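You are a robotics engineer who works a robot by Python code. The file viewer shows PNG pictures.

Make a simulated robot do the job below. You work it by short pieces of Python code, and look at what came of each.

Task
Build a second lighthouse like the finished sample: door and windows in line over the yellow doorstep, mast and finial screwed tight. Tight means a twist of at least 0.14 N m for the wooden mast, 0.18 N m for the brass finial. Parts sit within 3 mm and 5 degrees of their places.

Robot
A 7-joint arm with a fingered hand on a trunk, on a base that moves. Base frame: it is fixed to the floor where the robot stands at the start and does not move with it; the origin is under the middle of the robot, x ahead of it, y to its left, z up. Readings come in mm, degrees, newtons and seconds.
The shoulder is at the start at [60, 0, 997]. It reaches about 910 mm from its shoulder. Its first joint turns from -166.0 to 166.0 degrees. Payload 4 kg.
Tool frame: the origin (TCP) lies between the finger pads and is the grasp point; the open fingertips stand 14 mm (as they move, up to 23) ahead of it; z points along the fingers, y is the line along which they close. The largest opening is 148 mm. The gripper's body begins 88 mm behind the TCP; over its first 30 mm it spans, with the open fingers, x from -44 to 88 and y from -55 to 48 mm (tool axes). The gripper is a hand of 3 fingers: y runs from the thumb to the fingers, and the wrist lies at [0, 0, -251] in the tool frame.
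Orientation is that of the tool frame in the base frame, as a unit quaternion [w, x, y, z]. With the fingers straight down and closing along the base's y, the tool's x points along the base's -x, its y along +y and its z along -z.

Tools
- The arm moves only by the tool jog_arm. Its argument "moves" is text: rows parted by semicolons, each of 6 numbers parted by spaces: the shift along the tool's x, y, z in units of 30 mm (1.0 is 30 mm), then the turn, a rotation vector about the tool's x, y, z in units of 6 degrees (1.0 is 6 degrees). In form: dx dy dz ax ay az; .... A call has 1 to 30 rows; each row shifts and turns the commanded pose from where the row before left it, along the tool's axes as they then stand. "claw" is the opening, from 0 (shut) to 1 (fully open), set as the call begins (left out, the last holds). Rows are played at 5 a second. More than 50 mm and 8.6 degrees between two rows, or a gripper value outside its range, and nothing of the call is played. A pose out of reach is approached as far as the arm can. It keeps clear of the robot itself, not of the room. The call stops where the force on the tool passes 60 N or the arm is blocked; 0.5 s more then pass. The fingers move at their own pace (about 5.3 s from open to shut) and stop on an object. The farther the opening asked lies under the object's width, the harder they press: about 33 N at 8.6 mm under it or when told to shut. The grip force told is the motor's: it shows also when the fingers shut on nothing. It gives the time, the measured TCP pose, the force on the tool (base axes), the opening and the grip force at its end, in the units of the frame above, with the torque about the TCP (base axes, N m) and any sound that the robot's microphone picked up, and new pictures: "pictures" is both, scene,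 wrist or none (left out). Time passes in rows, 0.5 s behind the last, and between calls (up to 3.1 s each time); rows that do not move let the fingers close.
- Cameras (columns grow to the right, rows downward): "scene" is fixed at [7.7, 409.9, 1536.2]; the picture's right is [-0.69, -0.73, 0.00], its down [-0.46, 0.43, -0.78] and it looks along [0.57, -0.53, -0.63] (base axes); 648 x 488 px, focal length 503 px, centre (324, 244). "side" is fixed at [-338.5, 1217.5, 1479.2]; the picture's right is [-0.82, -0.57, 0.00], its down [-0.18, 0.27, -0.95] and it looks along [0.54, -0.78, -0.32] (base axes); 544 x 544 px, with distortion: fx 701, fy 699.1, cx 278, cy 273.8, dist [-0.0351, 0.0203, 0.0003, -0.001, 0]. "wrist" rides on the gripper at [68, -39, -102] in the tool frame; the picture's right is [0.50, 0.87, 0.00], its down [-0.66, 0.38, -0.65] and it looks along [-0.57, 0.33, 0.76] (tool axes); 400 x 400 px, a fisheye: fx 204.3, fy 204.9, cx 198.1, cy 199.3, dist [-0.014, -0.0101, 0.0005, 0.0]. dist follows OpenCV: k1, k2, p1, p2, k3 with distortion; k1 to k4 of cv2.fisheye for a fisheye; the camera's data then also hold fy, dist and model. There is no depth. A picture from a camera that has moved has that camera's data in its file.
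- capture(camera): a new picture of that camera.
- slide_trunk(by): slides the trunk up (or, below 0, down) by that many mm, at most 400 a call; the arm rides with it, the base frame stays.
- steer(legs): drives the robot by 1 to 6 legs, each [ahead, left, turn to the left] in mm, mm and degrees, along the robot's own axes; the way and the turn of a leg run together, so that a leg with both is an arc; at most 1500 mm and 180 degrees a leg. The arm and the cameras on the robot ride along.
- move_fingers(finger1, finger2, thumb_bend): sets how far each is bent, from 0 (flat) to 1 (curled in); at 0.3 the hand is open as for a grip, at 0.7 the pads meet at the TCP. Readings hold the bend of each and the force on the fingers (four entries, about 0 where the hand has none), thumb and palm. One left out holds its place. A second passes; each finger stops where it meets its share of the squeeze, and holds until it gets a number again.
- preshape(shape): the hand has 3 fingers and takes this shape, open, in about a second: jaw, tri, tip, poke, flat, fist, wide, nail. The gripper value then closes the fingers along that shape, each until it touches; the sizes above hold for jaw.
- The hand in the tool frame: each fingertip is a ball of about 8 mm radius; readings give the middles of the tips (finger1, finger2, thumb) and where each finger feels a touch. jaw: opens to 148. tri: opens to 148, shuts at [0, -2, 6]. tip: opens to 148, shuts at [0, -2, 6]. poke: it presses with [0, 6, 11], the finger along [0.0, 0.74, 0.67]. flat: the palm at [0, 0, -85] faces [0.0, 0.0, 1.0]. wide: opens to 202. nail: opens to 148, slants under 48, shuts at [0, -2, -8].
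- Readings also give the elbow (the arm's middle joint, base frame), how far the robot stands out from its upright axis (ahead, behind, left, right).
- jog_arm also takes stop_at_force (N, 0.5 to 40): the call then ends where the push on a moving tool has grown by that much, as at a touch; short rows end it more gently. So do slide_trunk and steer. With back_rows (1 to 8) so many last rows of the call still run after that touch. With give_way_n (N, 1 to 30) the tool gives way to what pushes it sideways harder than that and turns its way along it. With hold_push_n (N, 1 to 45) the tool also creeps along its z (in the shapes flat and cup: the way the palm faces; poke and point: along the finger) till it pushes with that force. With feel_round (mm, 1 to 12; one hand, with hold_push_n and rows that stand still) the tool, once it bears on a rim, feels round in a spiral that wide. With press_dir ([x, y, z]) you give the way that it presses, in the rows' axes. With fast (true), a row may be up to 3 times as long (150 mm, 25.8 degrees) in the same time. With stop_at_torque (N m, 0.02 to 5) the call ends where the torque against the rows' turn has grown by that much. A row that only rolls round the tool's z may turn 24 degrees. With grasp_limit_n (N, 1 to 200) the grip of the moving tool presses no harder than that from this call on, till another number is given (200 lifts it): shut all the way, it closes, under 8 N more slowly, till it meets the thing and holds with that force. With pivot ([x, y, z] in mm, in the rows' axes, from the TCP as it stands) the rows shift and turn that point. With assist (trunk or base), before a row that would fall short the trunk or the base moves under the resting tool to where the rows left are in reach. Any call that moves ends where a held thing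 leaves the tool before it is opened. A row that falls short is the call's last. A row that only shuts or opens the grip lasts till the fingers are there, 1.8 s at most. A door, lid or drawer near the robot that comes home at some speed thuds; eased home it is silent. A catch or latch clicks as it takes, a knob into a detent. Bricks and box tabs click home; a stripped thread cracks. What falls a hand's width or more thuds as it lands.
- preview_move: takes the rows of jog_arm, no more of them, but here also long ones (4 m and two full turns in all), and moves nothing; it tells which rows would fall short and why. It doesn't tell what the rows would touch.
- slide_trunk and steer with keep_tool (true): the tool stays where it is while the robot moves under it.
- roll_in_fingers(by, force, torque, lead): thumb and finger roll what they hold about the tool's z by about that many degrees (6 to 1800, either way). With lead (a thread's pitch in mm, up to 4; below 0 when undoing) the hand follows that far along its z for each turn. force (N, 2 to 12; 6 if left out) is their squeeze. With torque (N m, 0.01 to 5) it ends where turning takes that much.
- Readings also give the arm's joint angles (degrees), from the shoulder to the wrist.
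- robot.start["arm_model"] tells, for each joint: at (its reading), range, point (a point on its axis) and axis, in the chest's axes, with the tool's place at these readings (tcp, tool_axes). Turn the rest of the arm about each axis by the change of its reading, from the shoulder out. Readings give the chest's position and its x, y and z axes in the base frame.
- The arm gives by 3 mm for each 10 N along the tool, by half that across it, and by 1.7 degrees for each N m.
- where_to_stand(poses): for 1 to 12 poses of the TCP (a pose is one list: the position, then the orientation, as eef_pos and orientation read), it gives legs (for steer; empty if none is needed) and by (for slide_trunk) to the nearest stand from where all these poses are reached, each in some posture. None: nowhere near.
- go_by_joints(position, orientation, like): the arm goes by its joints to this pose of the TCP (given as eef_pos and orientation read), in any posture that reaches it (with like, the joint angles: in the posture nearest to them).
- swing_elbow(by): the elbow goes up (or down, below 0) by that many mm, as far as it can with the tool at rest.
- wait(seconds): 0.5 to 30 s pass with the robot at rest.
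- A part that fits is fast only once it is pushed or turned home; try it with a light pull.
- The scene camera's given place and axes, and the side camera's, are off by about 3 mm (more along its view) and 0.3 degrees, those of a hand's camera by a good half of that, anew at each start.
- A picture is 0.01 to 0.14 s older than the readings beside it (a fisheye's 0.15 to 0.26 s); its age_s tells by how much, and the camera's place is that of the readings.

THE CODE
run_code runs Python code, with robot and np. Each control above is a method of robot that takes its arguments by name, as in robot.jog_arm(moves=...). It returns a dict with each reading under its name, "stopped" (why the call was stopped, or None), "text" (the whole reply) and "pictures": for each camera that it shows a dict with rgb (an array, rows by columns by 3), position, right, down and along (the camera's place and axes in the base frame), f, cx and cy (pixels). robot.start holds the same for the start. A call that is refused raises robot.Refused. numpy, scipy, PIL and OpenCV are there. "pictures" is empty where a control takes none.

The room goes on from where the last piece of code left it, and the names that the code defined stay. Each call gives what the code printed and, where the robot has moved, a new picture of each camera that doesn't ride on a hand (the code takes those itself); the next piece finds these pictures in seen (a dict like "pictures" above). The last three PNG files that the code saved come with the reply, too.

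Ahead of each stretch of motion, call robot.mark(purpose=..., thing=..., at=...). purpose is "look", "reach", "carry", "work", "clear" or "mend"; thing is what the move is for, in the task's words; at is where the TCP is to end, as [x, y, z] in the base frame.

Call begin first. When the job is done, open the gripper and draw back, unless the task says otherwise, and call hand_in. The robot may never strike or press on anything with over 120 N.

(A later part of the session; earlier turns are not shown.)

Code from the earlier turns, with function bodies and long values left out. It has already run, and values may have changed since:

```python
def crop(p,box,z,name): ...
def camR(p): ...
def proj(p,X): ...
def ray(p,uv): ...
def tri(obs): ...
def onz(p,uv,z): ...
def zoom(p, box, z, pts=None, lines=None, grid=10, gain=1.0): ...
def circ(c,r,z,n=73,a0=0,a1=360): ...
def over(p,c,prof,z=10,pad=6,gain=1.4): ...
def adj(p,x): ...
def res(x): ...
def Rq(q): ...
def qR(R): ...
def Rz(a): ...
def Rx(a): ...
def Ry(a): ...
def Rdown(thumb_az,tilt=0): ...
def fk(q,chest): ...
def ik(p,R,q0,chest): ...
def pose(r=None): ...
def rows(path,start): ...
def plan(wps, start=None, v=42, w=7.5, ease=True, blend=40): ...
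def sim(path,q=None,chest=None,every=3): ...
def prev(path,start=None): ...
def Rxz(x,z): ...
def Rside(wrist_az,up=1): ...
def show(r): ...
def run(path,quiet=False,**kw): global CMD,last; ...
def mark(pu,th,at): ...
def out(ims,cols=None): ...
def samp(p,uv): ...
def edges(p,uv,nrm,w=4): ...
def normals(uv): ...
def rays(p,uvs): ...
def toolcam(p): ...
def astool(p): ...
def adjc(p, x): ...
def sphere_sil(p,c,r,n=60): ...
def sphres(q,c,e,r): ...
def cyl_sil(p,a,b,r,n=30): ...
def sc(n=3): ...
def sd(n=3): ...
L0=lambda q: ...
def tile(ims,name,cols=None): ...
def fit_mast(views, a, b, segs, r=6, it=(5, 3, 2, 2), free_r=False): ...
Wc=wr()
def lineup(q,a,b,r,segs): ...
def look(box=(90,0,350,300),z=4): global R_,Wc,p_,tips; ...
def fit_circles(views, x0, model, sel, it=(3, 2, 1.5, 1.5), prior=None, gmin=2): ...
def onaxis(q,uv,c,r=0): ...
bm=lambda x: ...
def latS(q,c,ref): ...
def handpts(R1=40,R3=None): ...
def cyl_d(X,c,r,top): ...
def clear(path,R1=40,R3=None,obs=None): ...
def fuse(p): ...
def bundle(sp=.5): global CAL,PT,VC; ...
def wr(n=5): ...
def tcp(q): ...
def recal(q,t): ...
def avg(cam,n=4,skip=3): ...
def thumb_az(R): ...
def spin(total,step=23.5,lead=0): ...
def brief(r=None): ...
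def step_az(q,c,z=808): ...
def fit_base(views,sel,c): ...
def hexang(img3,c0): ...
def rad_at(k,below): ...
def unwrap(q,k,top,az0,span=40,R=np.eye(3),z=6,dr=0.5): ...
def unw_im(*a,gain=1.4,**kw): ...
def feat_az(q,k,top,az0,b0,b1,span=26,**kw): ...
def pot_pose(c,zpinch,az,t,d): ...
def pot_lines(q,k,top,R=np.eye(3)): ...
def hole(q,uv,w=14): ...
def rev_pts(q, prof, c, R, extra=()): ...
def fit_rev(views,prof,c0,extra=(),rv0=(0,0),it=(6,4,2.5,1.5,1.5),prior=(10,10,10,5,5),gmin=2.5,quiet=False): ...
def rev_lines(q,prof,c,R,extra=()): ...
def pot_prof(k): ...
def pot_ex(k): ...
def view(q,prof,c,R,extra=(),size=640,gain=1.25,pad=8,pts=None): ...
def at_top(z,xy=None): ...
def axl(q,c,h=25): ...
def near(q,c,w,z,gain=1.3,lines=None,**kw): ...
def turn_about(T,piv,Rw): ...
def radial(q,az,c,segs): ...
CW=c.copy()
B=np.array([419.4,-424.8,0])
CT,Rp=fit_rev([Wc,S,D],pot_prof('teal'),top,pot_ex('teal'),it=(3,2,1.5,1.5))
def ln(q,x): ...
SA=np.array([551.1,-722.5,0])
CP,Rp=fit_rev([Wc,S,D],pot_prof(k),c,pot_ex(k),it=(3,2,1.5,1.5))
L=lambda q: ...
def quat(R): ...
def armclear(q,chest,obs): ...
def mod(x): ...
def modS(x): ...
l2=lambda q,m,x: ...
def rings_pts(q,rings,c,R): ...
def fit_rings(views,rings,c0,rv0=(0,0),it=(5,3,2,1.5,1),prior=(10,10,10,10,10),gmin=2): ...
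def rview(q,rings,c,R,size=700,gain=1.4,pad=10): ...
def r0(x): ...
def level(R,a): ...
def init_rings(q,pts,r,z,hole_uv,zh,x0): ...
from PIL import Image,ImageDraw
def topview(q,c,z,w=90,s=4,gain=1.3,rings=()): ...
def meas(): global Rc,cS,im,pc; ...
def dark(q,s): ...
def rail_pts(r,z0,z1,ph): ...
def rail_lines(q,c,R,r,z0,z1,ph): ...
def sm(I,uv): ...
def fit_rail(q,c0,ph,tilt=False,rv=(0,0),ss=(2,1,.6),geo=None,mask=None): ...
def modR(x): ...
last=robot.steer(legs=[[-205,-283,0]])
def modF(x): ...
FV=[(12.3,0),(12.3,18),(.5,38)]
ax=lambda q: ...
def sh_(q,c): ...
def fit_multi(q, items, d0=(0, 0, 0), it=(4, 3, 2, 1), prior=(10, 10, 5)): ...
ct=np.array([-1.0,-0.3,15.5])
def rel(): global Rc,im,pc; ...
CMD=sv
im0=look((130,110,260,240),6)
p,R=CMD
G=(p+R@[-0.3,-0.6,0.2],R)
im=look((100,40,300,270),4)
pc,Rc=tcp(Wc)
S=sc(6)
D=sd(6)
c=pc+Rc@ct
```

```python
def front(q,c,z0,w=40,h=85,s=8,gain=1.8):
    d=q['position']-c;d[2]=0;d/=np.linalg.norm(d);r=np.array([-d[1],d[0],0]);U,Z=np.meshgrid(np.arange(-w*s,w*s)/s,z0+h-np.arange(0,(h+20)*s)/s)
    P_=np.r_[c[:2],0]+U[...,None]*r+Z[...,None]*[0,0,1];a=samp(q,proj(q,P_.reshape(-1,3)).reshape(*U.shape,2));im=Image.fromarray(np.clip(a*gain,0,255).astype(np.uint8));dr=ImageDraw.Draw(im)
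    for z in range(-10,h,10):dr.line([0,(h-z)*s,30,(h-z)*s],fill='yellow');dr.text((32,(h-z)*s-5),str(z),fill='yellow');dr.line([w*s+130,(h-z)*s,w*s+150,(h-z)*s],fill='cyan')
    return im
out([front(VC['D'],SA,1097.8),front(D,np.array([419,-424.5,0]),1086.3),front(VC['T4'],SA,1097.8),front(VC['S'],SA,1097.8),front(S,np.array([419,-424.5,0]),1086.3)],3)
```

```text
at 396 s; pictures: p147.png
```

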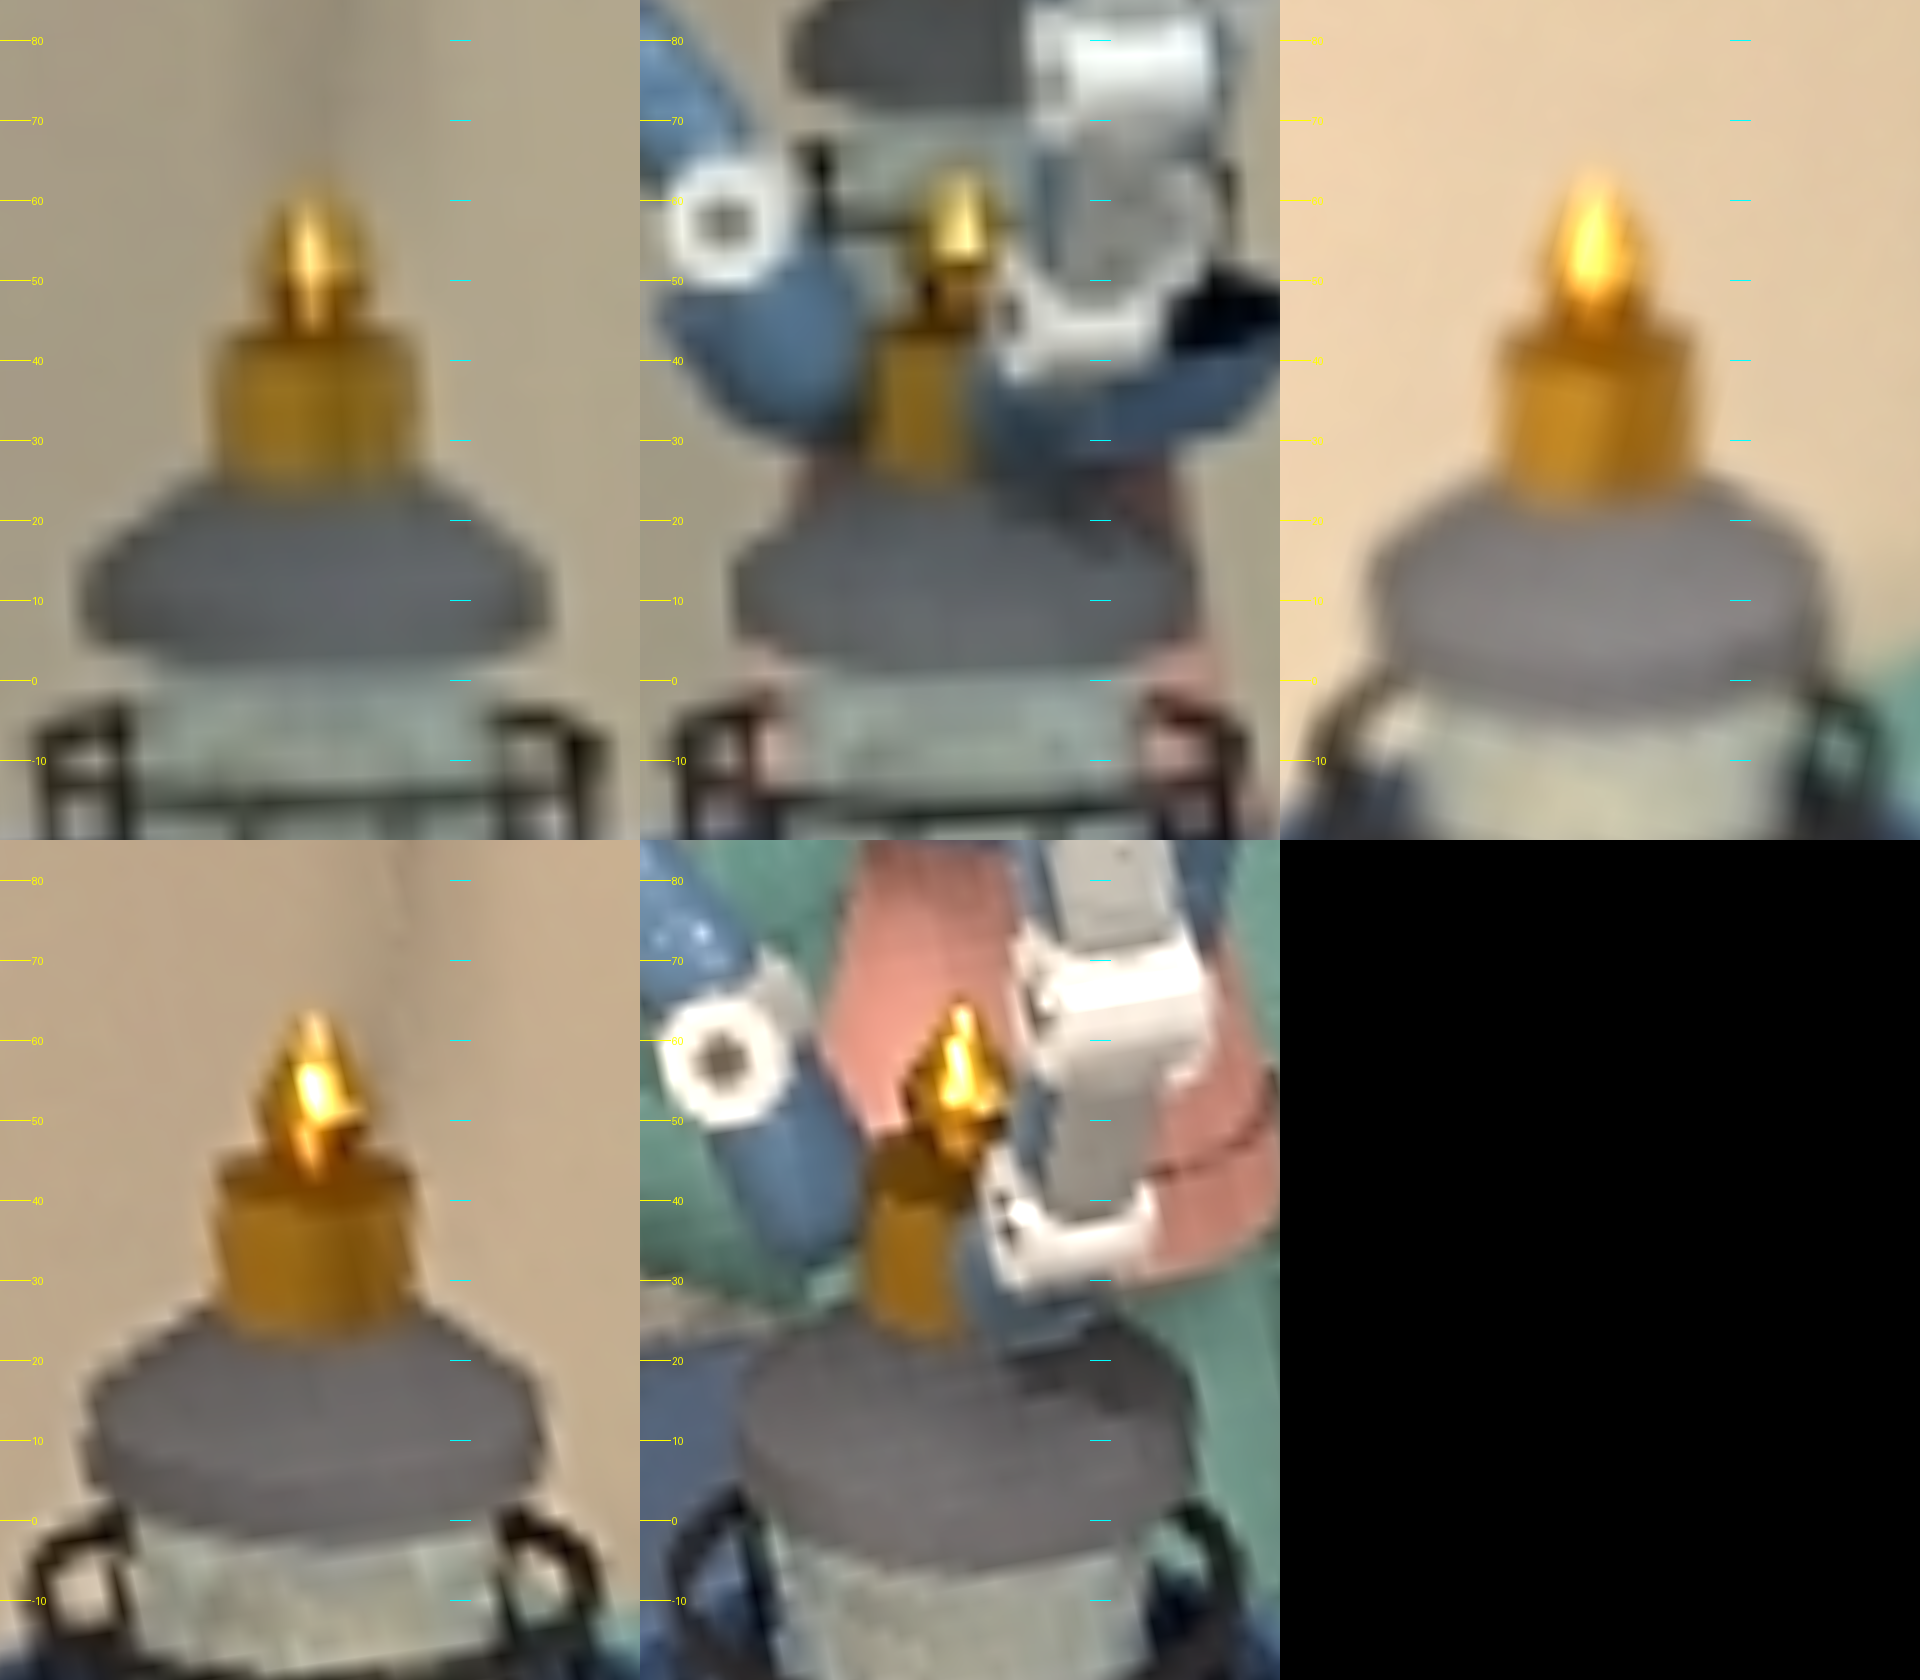

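```python
def stroke(back=300,lim=18):
    global CMD
    F=np.array(last['ft_force']);p,R=CMD;sv=CMD;CMD=(p+np.r_[np.clip(F[:2]*.22,-.7,.7),0],R);path=[CMD]+spin(-back,23.1);CMD=sv
    run(path,quiet=True,claw=0.2);brief()
    run([CMD]*4,quiet=True,claw=0.0,grasp_limit_n=lim);brief()
    run(spin(back,10,1.1),quiet=True,stop_at_torque=0.1);brief();print(last['joint angles'])
stroke()
im=look((100,40,300,270),4);pc,Rc=tcp(Wc);S=sc(6);D=sd(6);c=pc+Rc@ct;print(c)
out([im,near(S,B+[0,0,960],100,4),front(S,np.array([419,-424.5,0]),1086.3)],3)
```

```text
az -42.6 z 1129.5 F [0.7, 0.1, 0.1] tq [0.03, 0.01, -0.03] ff [0.0, 0.1, 0.1] c [0.1 0.5 6.2] phi [ 2. -1. -0.]  
az -43.0 z 1127.7 F [-0.7, -0.7, 0.1] tq [-0.02, 0.02, 0.01] ff [10.7, 10.5, 10.3] c [ 0.  -0.1  5. ] phi [-0. -3.  0.]  
az 17.2 z 1127.3 F [-2.7, -0.3, -0.2] tq [-0.02, 0.03, 0.04] ff [15.0, 14.7, 15.9] c [ 0.4 -1.   4.9] phi [ 2. -2. -1.]  
[-10.6, 4.9, -10.1, 110.0, 1.1, 65.3, 162.6]
[ 418.37 -423.04 1112.64]
at 408 s; pictures: scene, side, p148.png
```

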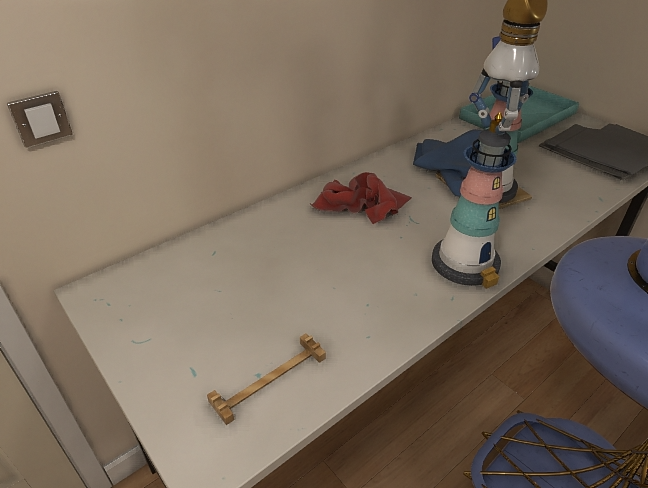

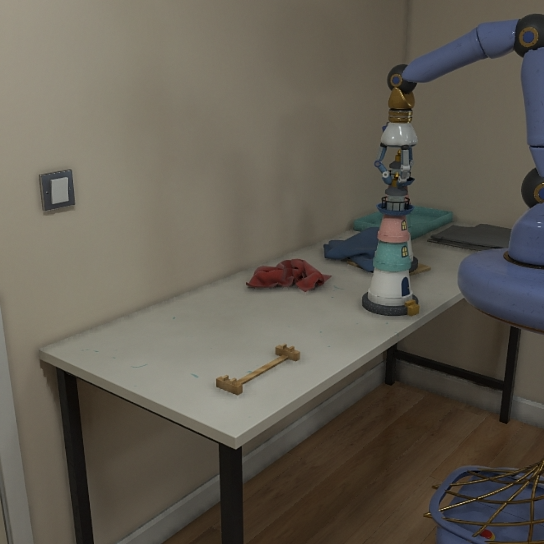

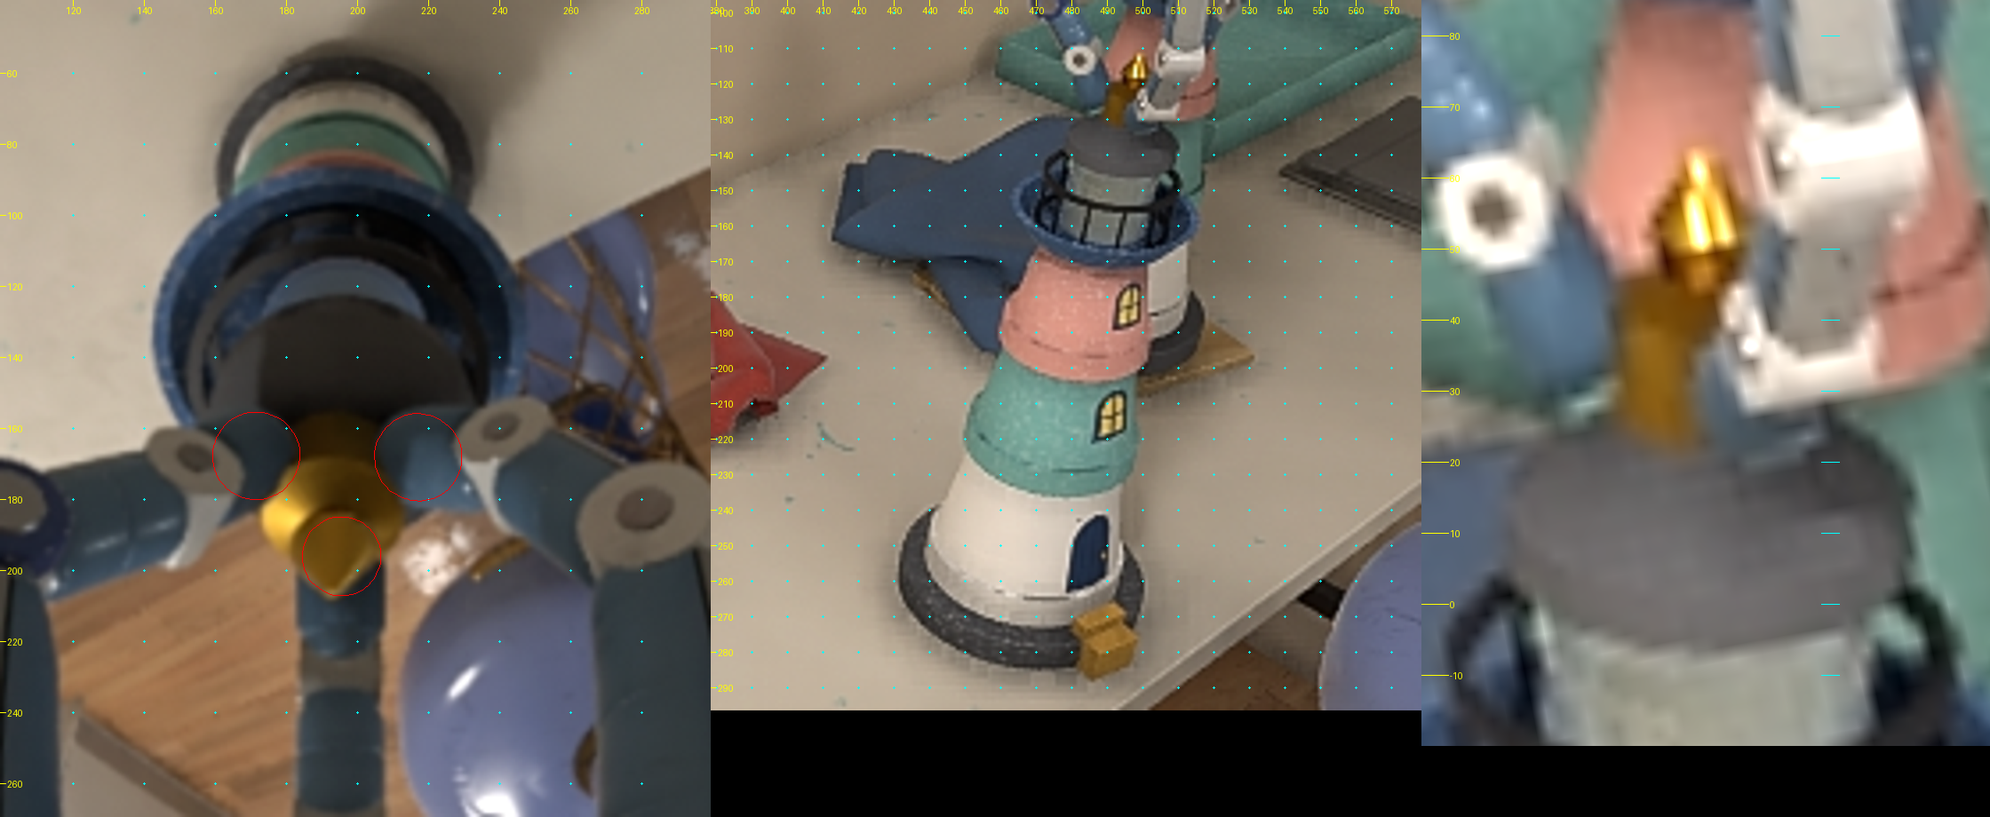

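```python
last['ft_force']=[v*0.6 for v in last['ft_force']]
stroke()
im=look((100,40,300,270),4);pc,Rc=tcp(Wc);S=sc(6);D=sd(6);c=pc+Rc@ct;print(c)
out([im,near(S,B+[0,0,960],100,4),front(S,np.array([419,-424.5,0]),1086.3)],3)
```

```text
az -42.8 z 1130.1 F [0.4, -0.9, -0.3] tq [0.03, -0.03, -0.02] ff [0.0, 0.5, 0.4] c [0.1 0.3 5.4] phi [-1.  1. -0.]  
az -42.7 z 1130.3 F [-0.5, -0.2, -0.8] tq [-0.04, -0.03, -0.02] ff [10.2, 9.6, 10.6] c [-0.6 -0.   4.7] phi [-2. -4. -1.]  
az 17.4 z 1128.5 F [0.8, 1.1, -1.3] tq [0.03, -0.01, 0.05] ff [17.4, 12.5, 16.4] c [-0.2 -1.   4.8] phi [-2. -4. -2.]  
[-9.1, 4.6, -8.7, 110.0, 1.1, 65.3, 162.4]
[ 419.67 -424.   1113.9 ]
at 420 s; pictures: scene, side, p149.png
```

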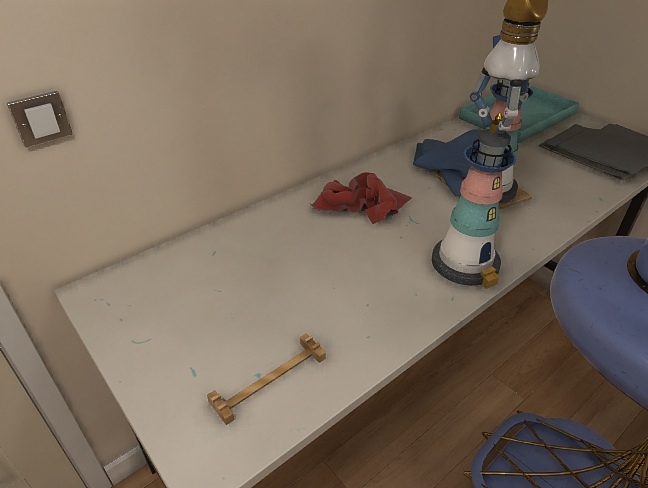

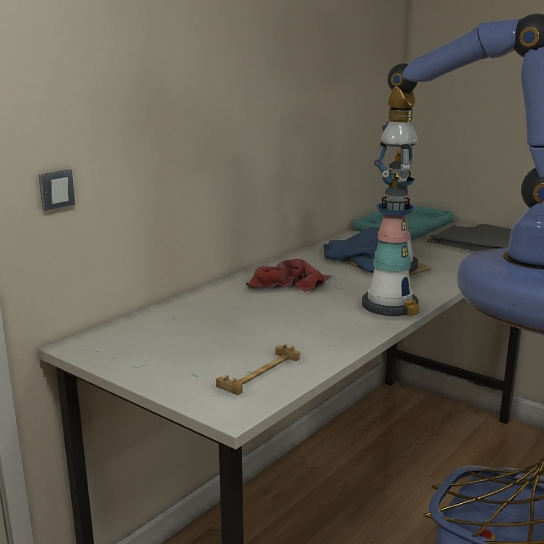

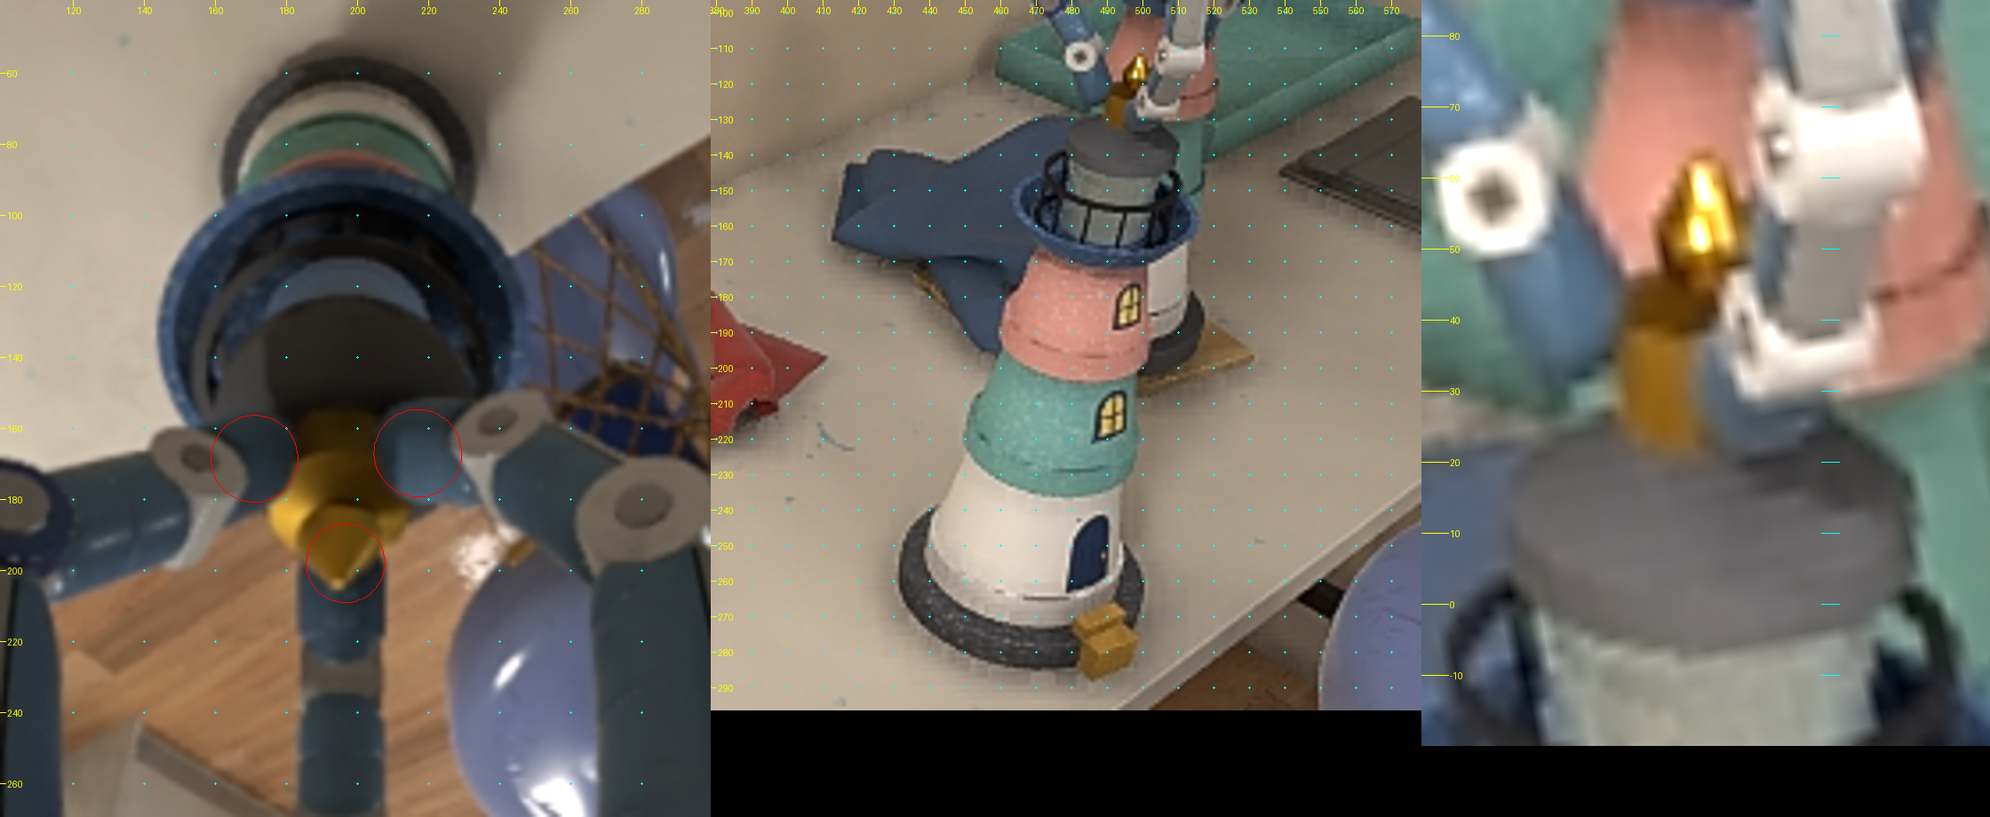

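```python
p,R=CMD;sv=CMD;CMD=(p+[0.1,0.3,-1.5],R);path=[sv]+spin(-255,23.2);CMD=sv
run(path,quiet=True,claw=0.2);brief()
run([CMD]*5,quiet=True,claw=0.0,grasp_limit_n=19);brief()
run(spin(255,8.5,1.0),quiet=True,stop_at_torque=0.1);brief();print(last['joint angles'])
im=look((100,40,300,270),4);pc,Rc=tcp(Wc);S=sc(6);D=sd(6);c=pc+Rc@ct;print(c)
out([im,near(S,B+[0,0,960],100,4),front(S,np.array([419,-424.5,0]),1086.3)],3)
```

```text
az -87.5 z 1130.4 F [0.2, 0.3, -0.9] tq [-0.01, 0.01, 0.01] ff [0.0, 0.1, 0.0] c [-0.5 -0.5  5.9] phi [ 2. -1.  2.]  
az -87.5 z 1129.4 F [-0.6, -0.3, 0.2] tq [-0.04, 0.04, -0.01] ff [10.7, 11.1, 10.9] c [ 0.1 -0.8  4.8] phi [-0. -0. -2.]  
az -123.8 z 1128.9 F [-0.1, -0.2, 0.8] tq [-0.06, 0.01, 0.08] ff [17.1, 17.1, 16.2] c [ 0.2 -1.1  5.2] phi [-4. -5. -3.] stopped in row 5: the torque grew by the amount asked; the commanded pose is now the measured one 
[0.0, 4.7, 1.3, 110.2, -0.1, 65.0, -55.2]
[ 418.53 -424.67 1114.04]
at 428 s; pictures: scene, side, p150.png
```

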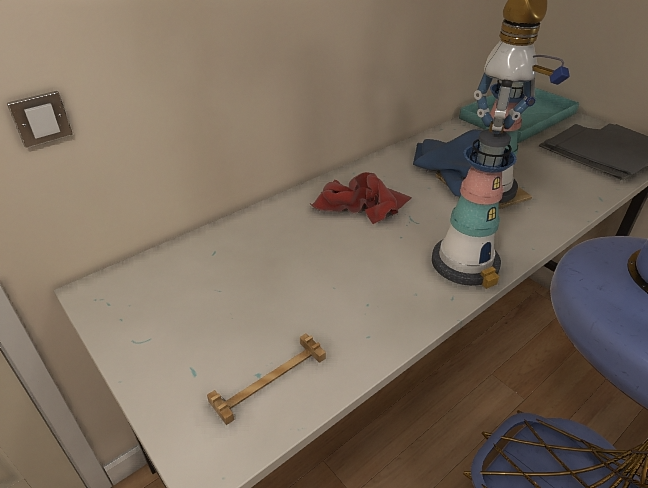

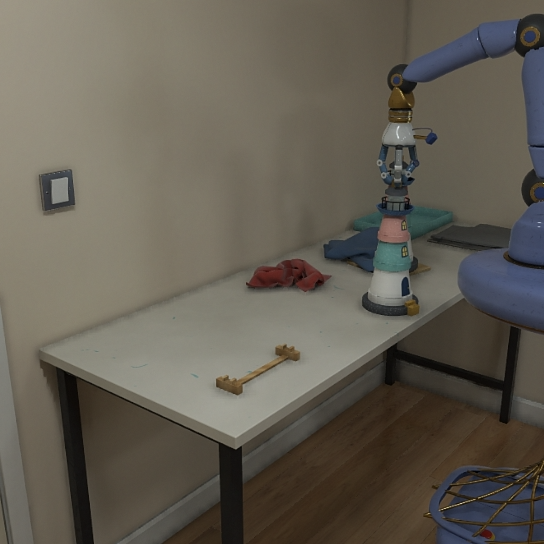

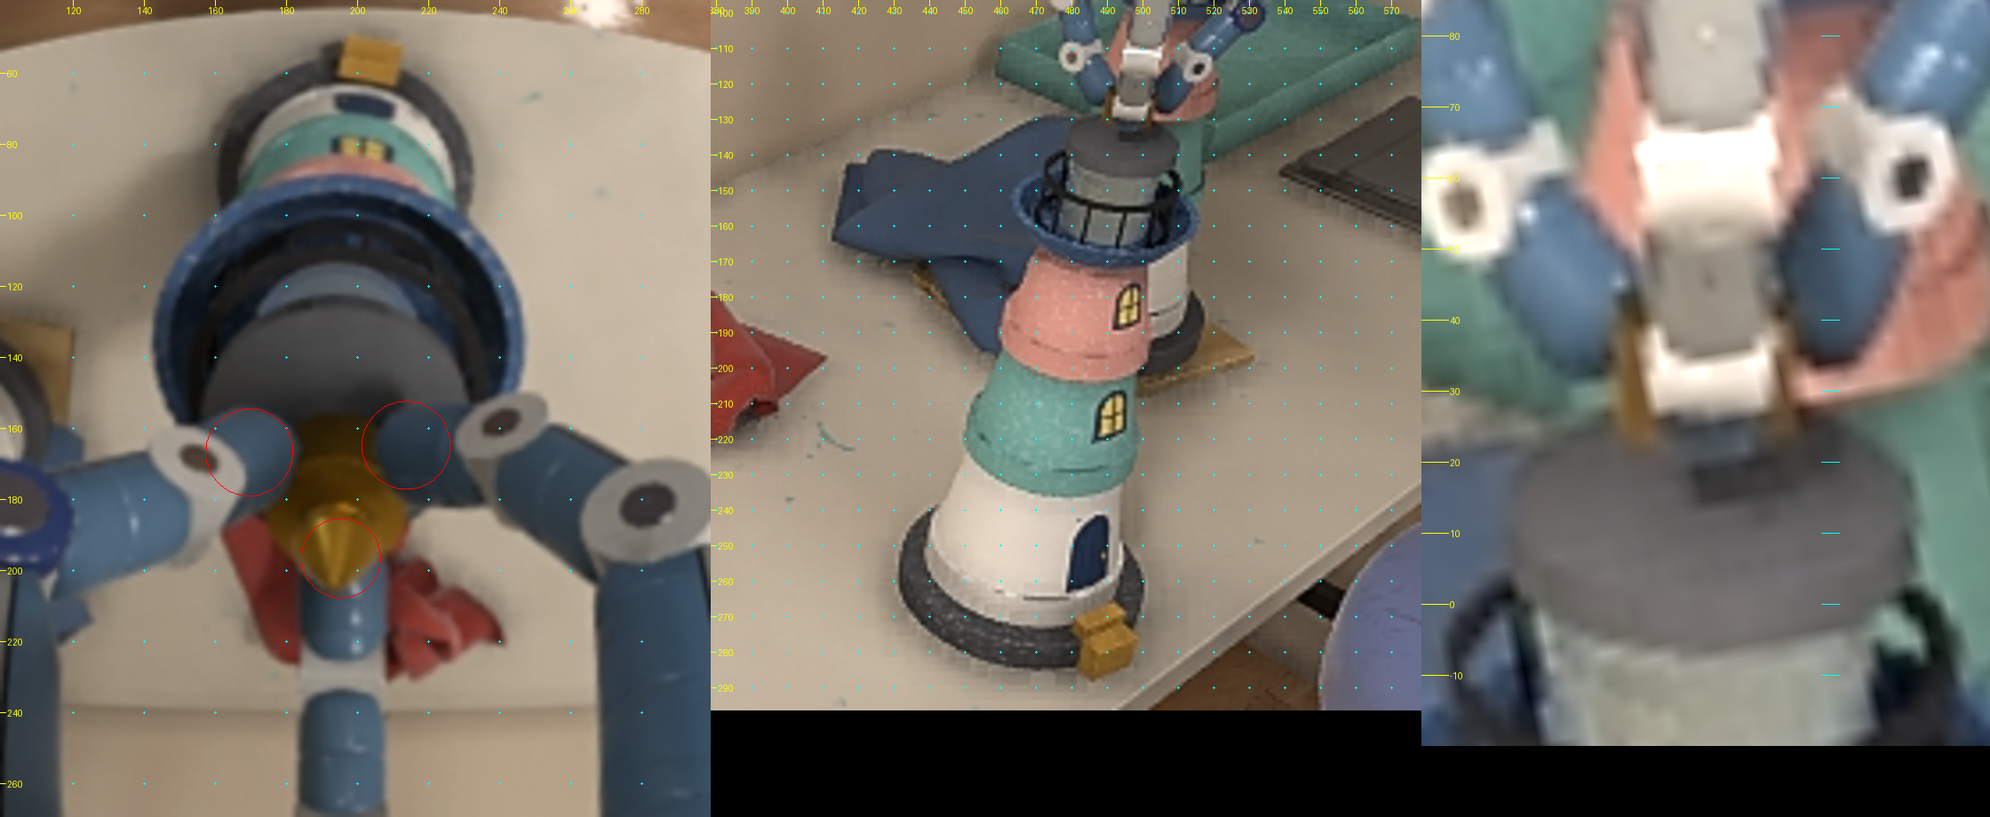

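```python
def azs():
    global S
    S=sc(4)
    return [round(float(np.mean(feat_az(S,k_,c_,166,b0,b1)[0])),1) for k_,c_,b0,b1 in(('white',CW,55,82),('teal',CT,33,52),('pink',CP,24,40))]
print(azs())
p,R=CMD;sv=CMD;CMD=(p+[0,0,-0.8],R);path=spin(15,3,1);CMD=sv
run(path,quiet=True,stop_at_torque=0.13);brief();print(azs())
for i in range(3):
    if last['torque'][2]>=0.17 or last['stopped']: break
    run(spin(12,3,1),quiet=True,stop_at_torque=0.1);brief();print(azs())
im=look((100,40,300,270),4);print(step_az(Wc,B));out(im)
```

```text
[166.7, 167.5, 168.1]
az -138.7 z 1127.9 F [1.1, 1.5, 1.1] tq [-0.01, -0.01, 0.16] ff [18.4, 18.7, 15.6] c [-0.1  0.2  5.4] phi [-2.  0.  0.]  
[166.8, 167.5, 167.2]
az -150.6 z 1127.7 F [3.4, 0.3, 3.6] tq [-0.01, -0.03, 0.16] ff [18.5, 19.7, 15.4] c [-0.1  0.2  5.4] phi [-2.  0.  0.]  
[166.8, 167.5, 167.2]
az -162.4 z 1127.7 F [0.9, 0.3, 3.8] tq [-0.03, 0.01, 0.16] ff [17.7, 18.3, 16.8] c [0.1 0.1 5.2] phi [ 0. -3. -3.]  
[166.8, 167.5, 167.2]
az -174.6 z 1127.7 F [2.3, -1.8, 2.0] tq [-0.02, -0.02, 0.27] ff [16.5, 19.3, 16.1] c [0.3 0.  4.9] phi [-2. -0. -0.]  
[166.8, 167.5, 167.2]
(np.float64(164.53047022127973), np.float64(73.3025418481654), np.int64(178))
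at 433 s; pictures: scene, side, p151.png
```

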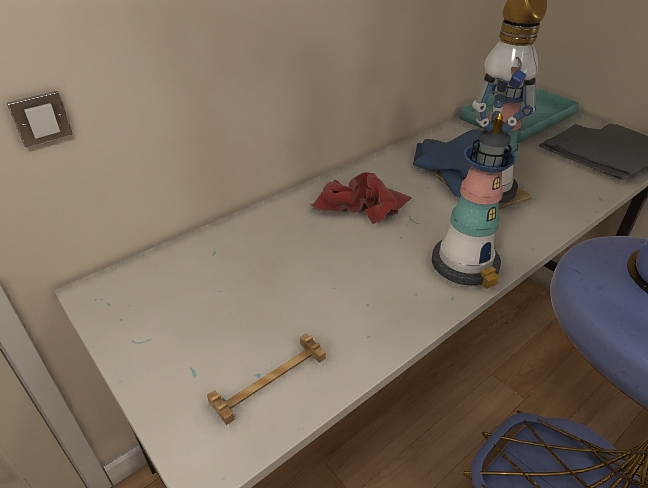

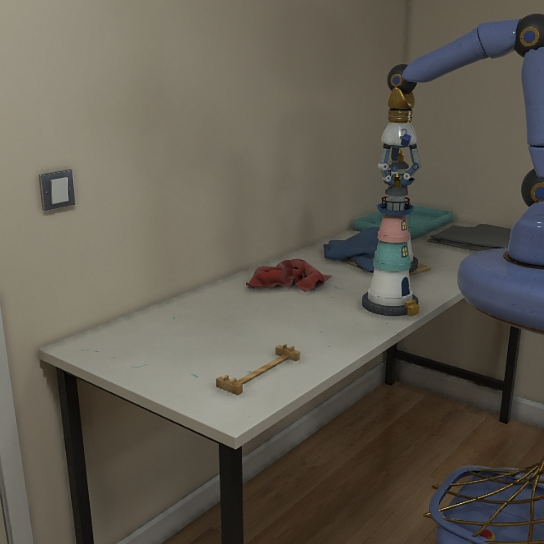

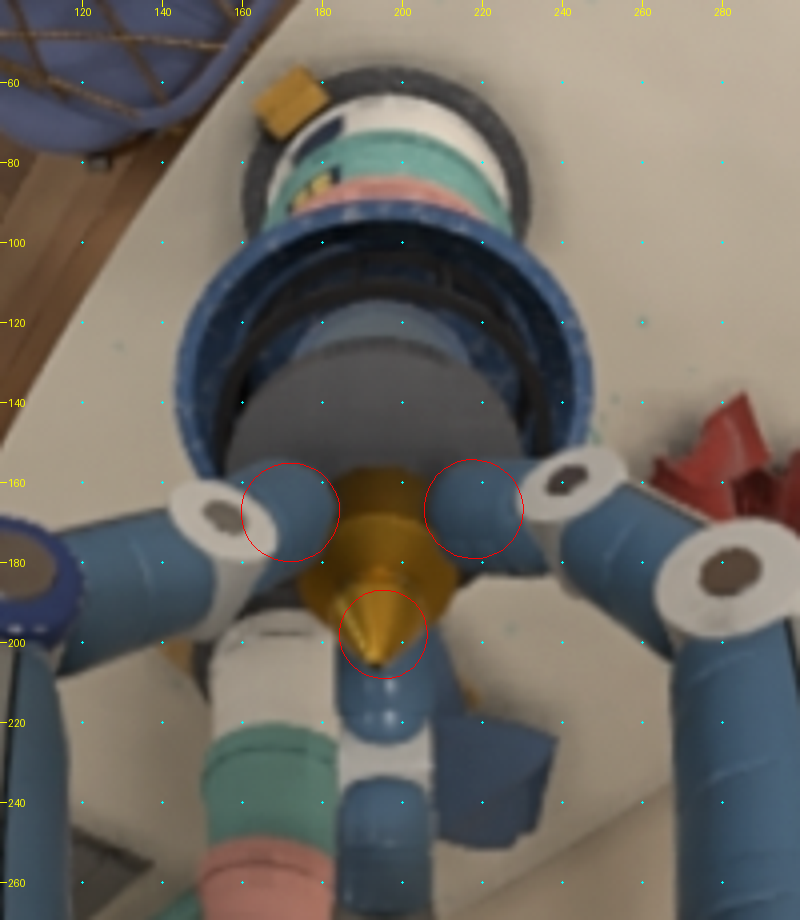

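```python
tq=[]
for i in range(4):
    last=robot.wait(seconds=0.5);tq.append(last['torque'][2]);brief()
print(np.mean(tq),azs())
```

```text
az -174.6 z 1127.7 F [3.1, -3.0, 2.4] tq [-0.03, -0.05, 0.24] ff [16.4, 19.2, 16.3] c [ 0.1 -0.2  4.9] phi [-2. -1. -1.]  
az -174.6 z 1127.7 F [2.7, -2.5, 3.7] tq [-0.05, -0.01, 0.25] ff [16.4, 19.1, 16.3] c [ 0.1 -0.2  4.9] phi [-2. -1. -1.]  
az -174.6 z 1127.7 F [3.8, -1.6, 4.1] tq [-0.05, 0.02, 0.27] ff [16.2, 19.5, 16.5] c [ 0.1 -0.2  4.9] phi [-2. -1. -1.]  
az -174.6 z 1127.7 F [3.3, -0.4, 3.6] tq [0.02, 0.01, 0.23] ff [16.2, 19.5, 16.5] c [ 0.1 -0.2  4.9] phi [-2. -1. -1.]  
0.2475 [166.8, 167.5, 167.2]
at 435 s; pictures: scene, side
```

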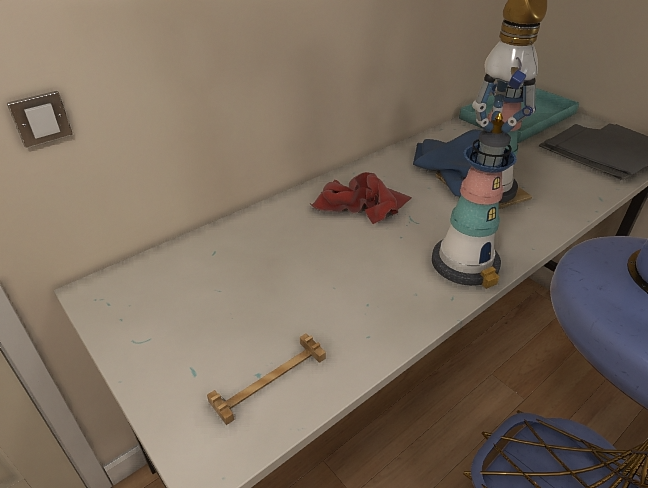

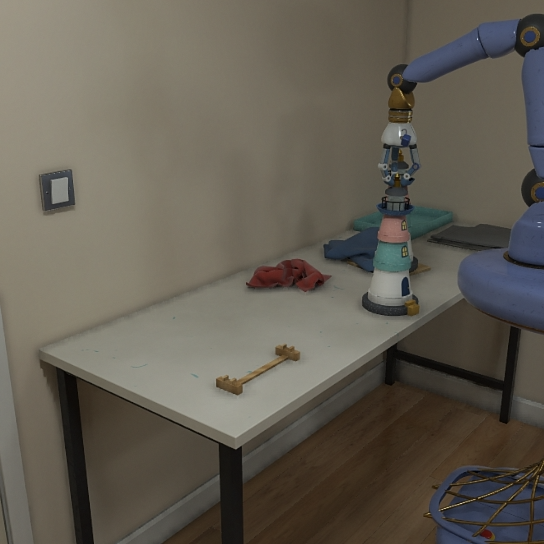

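```python
p,R=CMD;E=(np.array([300,-350,1230.]),Rdown(200))
mark('clear','brass finial',E[0])
path=[CMD]*3+plan([(p+[0,0,85],R),E],v=32,blend=30);sim(path,every=20)
run(path+[E],claw=0.8)
im=look((0,0,400,400),2);pc,Rc=tcp(Wc);S=sc(8);D=sd(8)
print('scene',azs(),'step',step_az(S,B));S=sc(8)
print('wrist',[feat_az(Wc,k_,c_,165,b0,b1)[0] for k_,c_,b0,b1 in(('white',CW,55,82),('teal',CT,33,52),('pink',CP,24,40))],step_az(Wc,B))
print('side',[feat_az(D,k_,c_,165,b0,b1)[0] for k_,c_,b0,b1 in(('white',CW,55,82),('teal',CT,33,52),('pink',CP,24,40))])
out([near(Wc,B+[0,0,1000],85,5),near(S,B+[0,0,970],105,4),near(D,B+[0,0,980],85,5)],3)
Bc=np.array([419.3,-424.5,0])
out([front(VC['D'],SA,1056,w=60,h=120,s=5),front(D,Bc,1044.5,w=60,h=120,s=5),front(VC['S'],SA,1056,w=60,h=120,s=5),front(S,Bc,1044.5,w=60,h=120,s=5)],2)
```

```text
0 [ 418. -424. 1128.] [ -2.   5.  -1. 110.   0.  65.  -5.] 0.0 elbow [ 109. -428. 1482.]
12 [ 300. -350. 1230.] [ -9. -16.   6. 113.   2.  83.  -5.] 0.0 elbow [ -14. -434. 1483.]
t 440.5 stop: None | pos [ 302.8 -349.1 1227.6] dcmd [ 2.8  0.9 -2.4] rot err [-0.07 -0.09 -0.05]
   ft_force [0.2, 0.5, -0.3];   torque [0.03, -0.01, 0.01];   opening 117.0;   finger_force 0.0;   bend [0.38, 0.38, 0.39];   finger forces [0.0, 0.0, 0.1, 0.0, 0.0, 0.0];   fingertips [[58.4, 34.0, 6.3], [-58.9, 33.8, 6.5], [0.1, -67.4, 6.7]];   joint angles [-9.1, -15.9, 6.6, 112.9, 1.7, 82.8, -4.9];   joints allow a turn about the tool's z of [190.0, -180.0];   chest position [-15.0, -428.7, 1149.4];
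scene [166.8, 167.5, 167.2] step (np.float64(160.32968349579215), np.float64(82.62317724798183), np.int64(230))
wrist [[166.2, 166.2, 166.1], [166.0, 166.2, 166.1], [166.8, 167.2, 167.3]] (np.float64(164.46113698527927), np.float64(78.94390354257617), np.int64(126))
side [[166.2, 165.7, 166.9], [163.6, 163.2, 160.3], [162.6, 161.6, 166.3]]
at 440 s; pictures: scene, side, p152.png, p153.png
```

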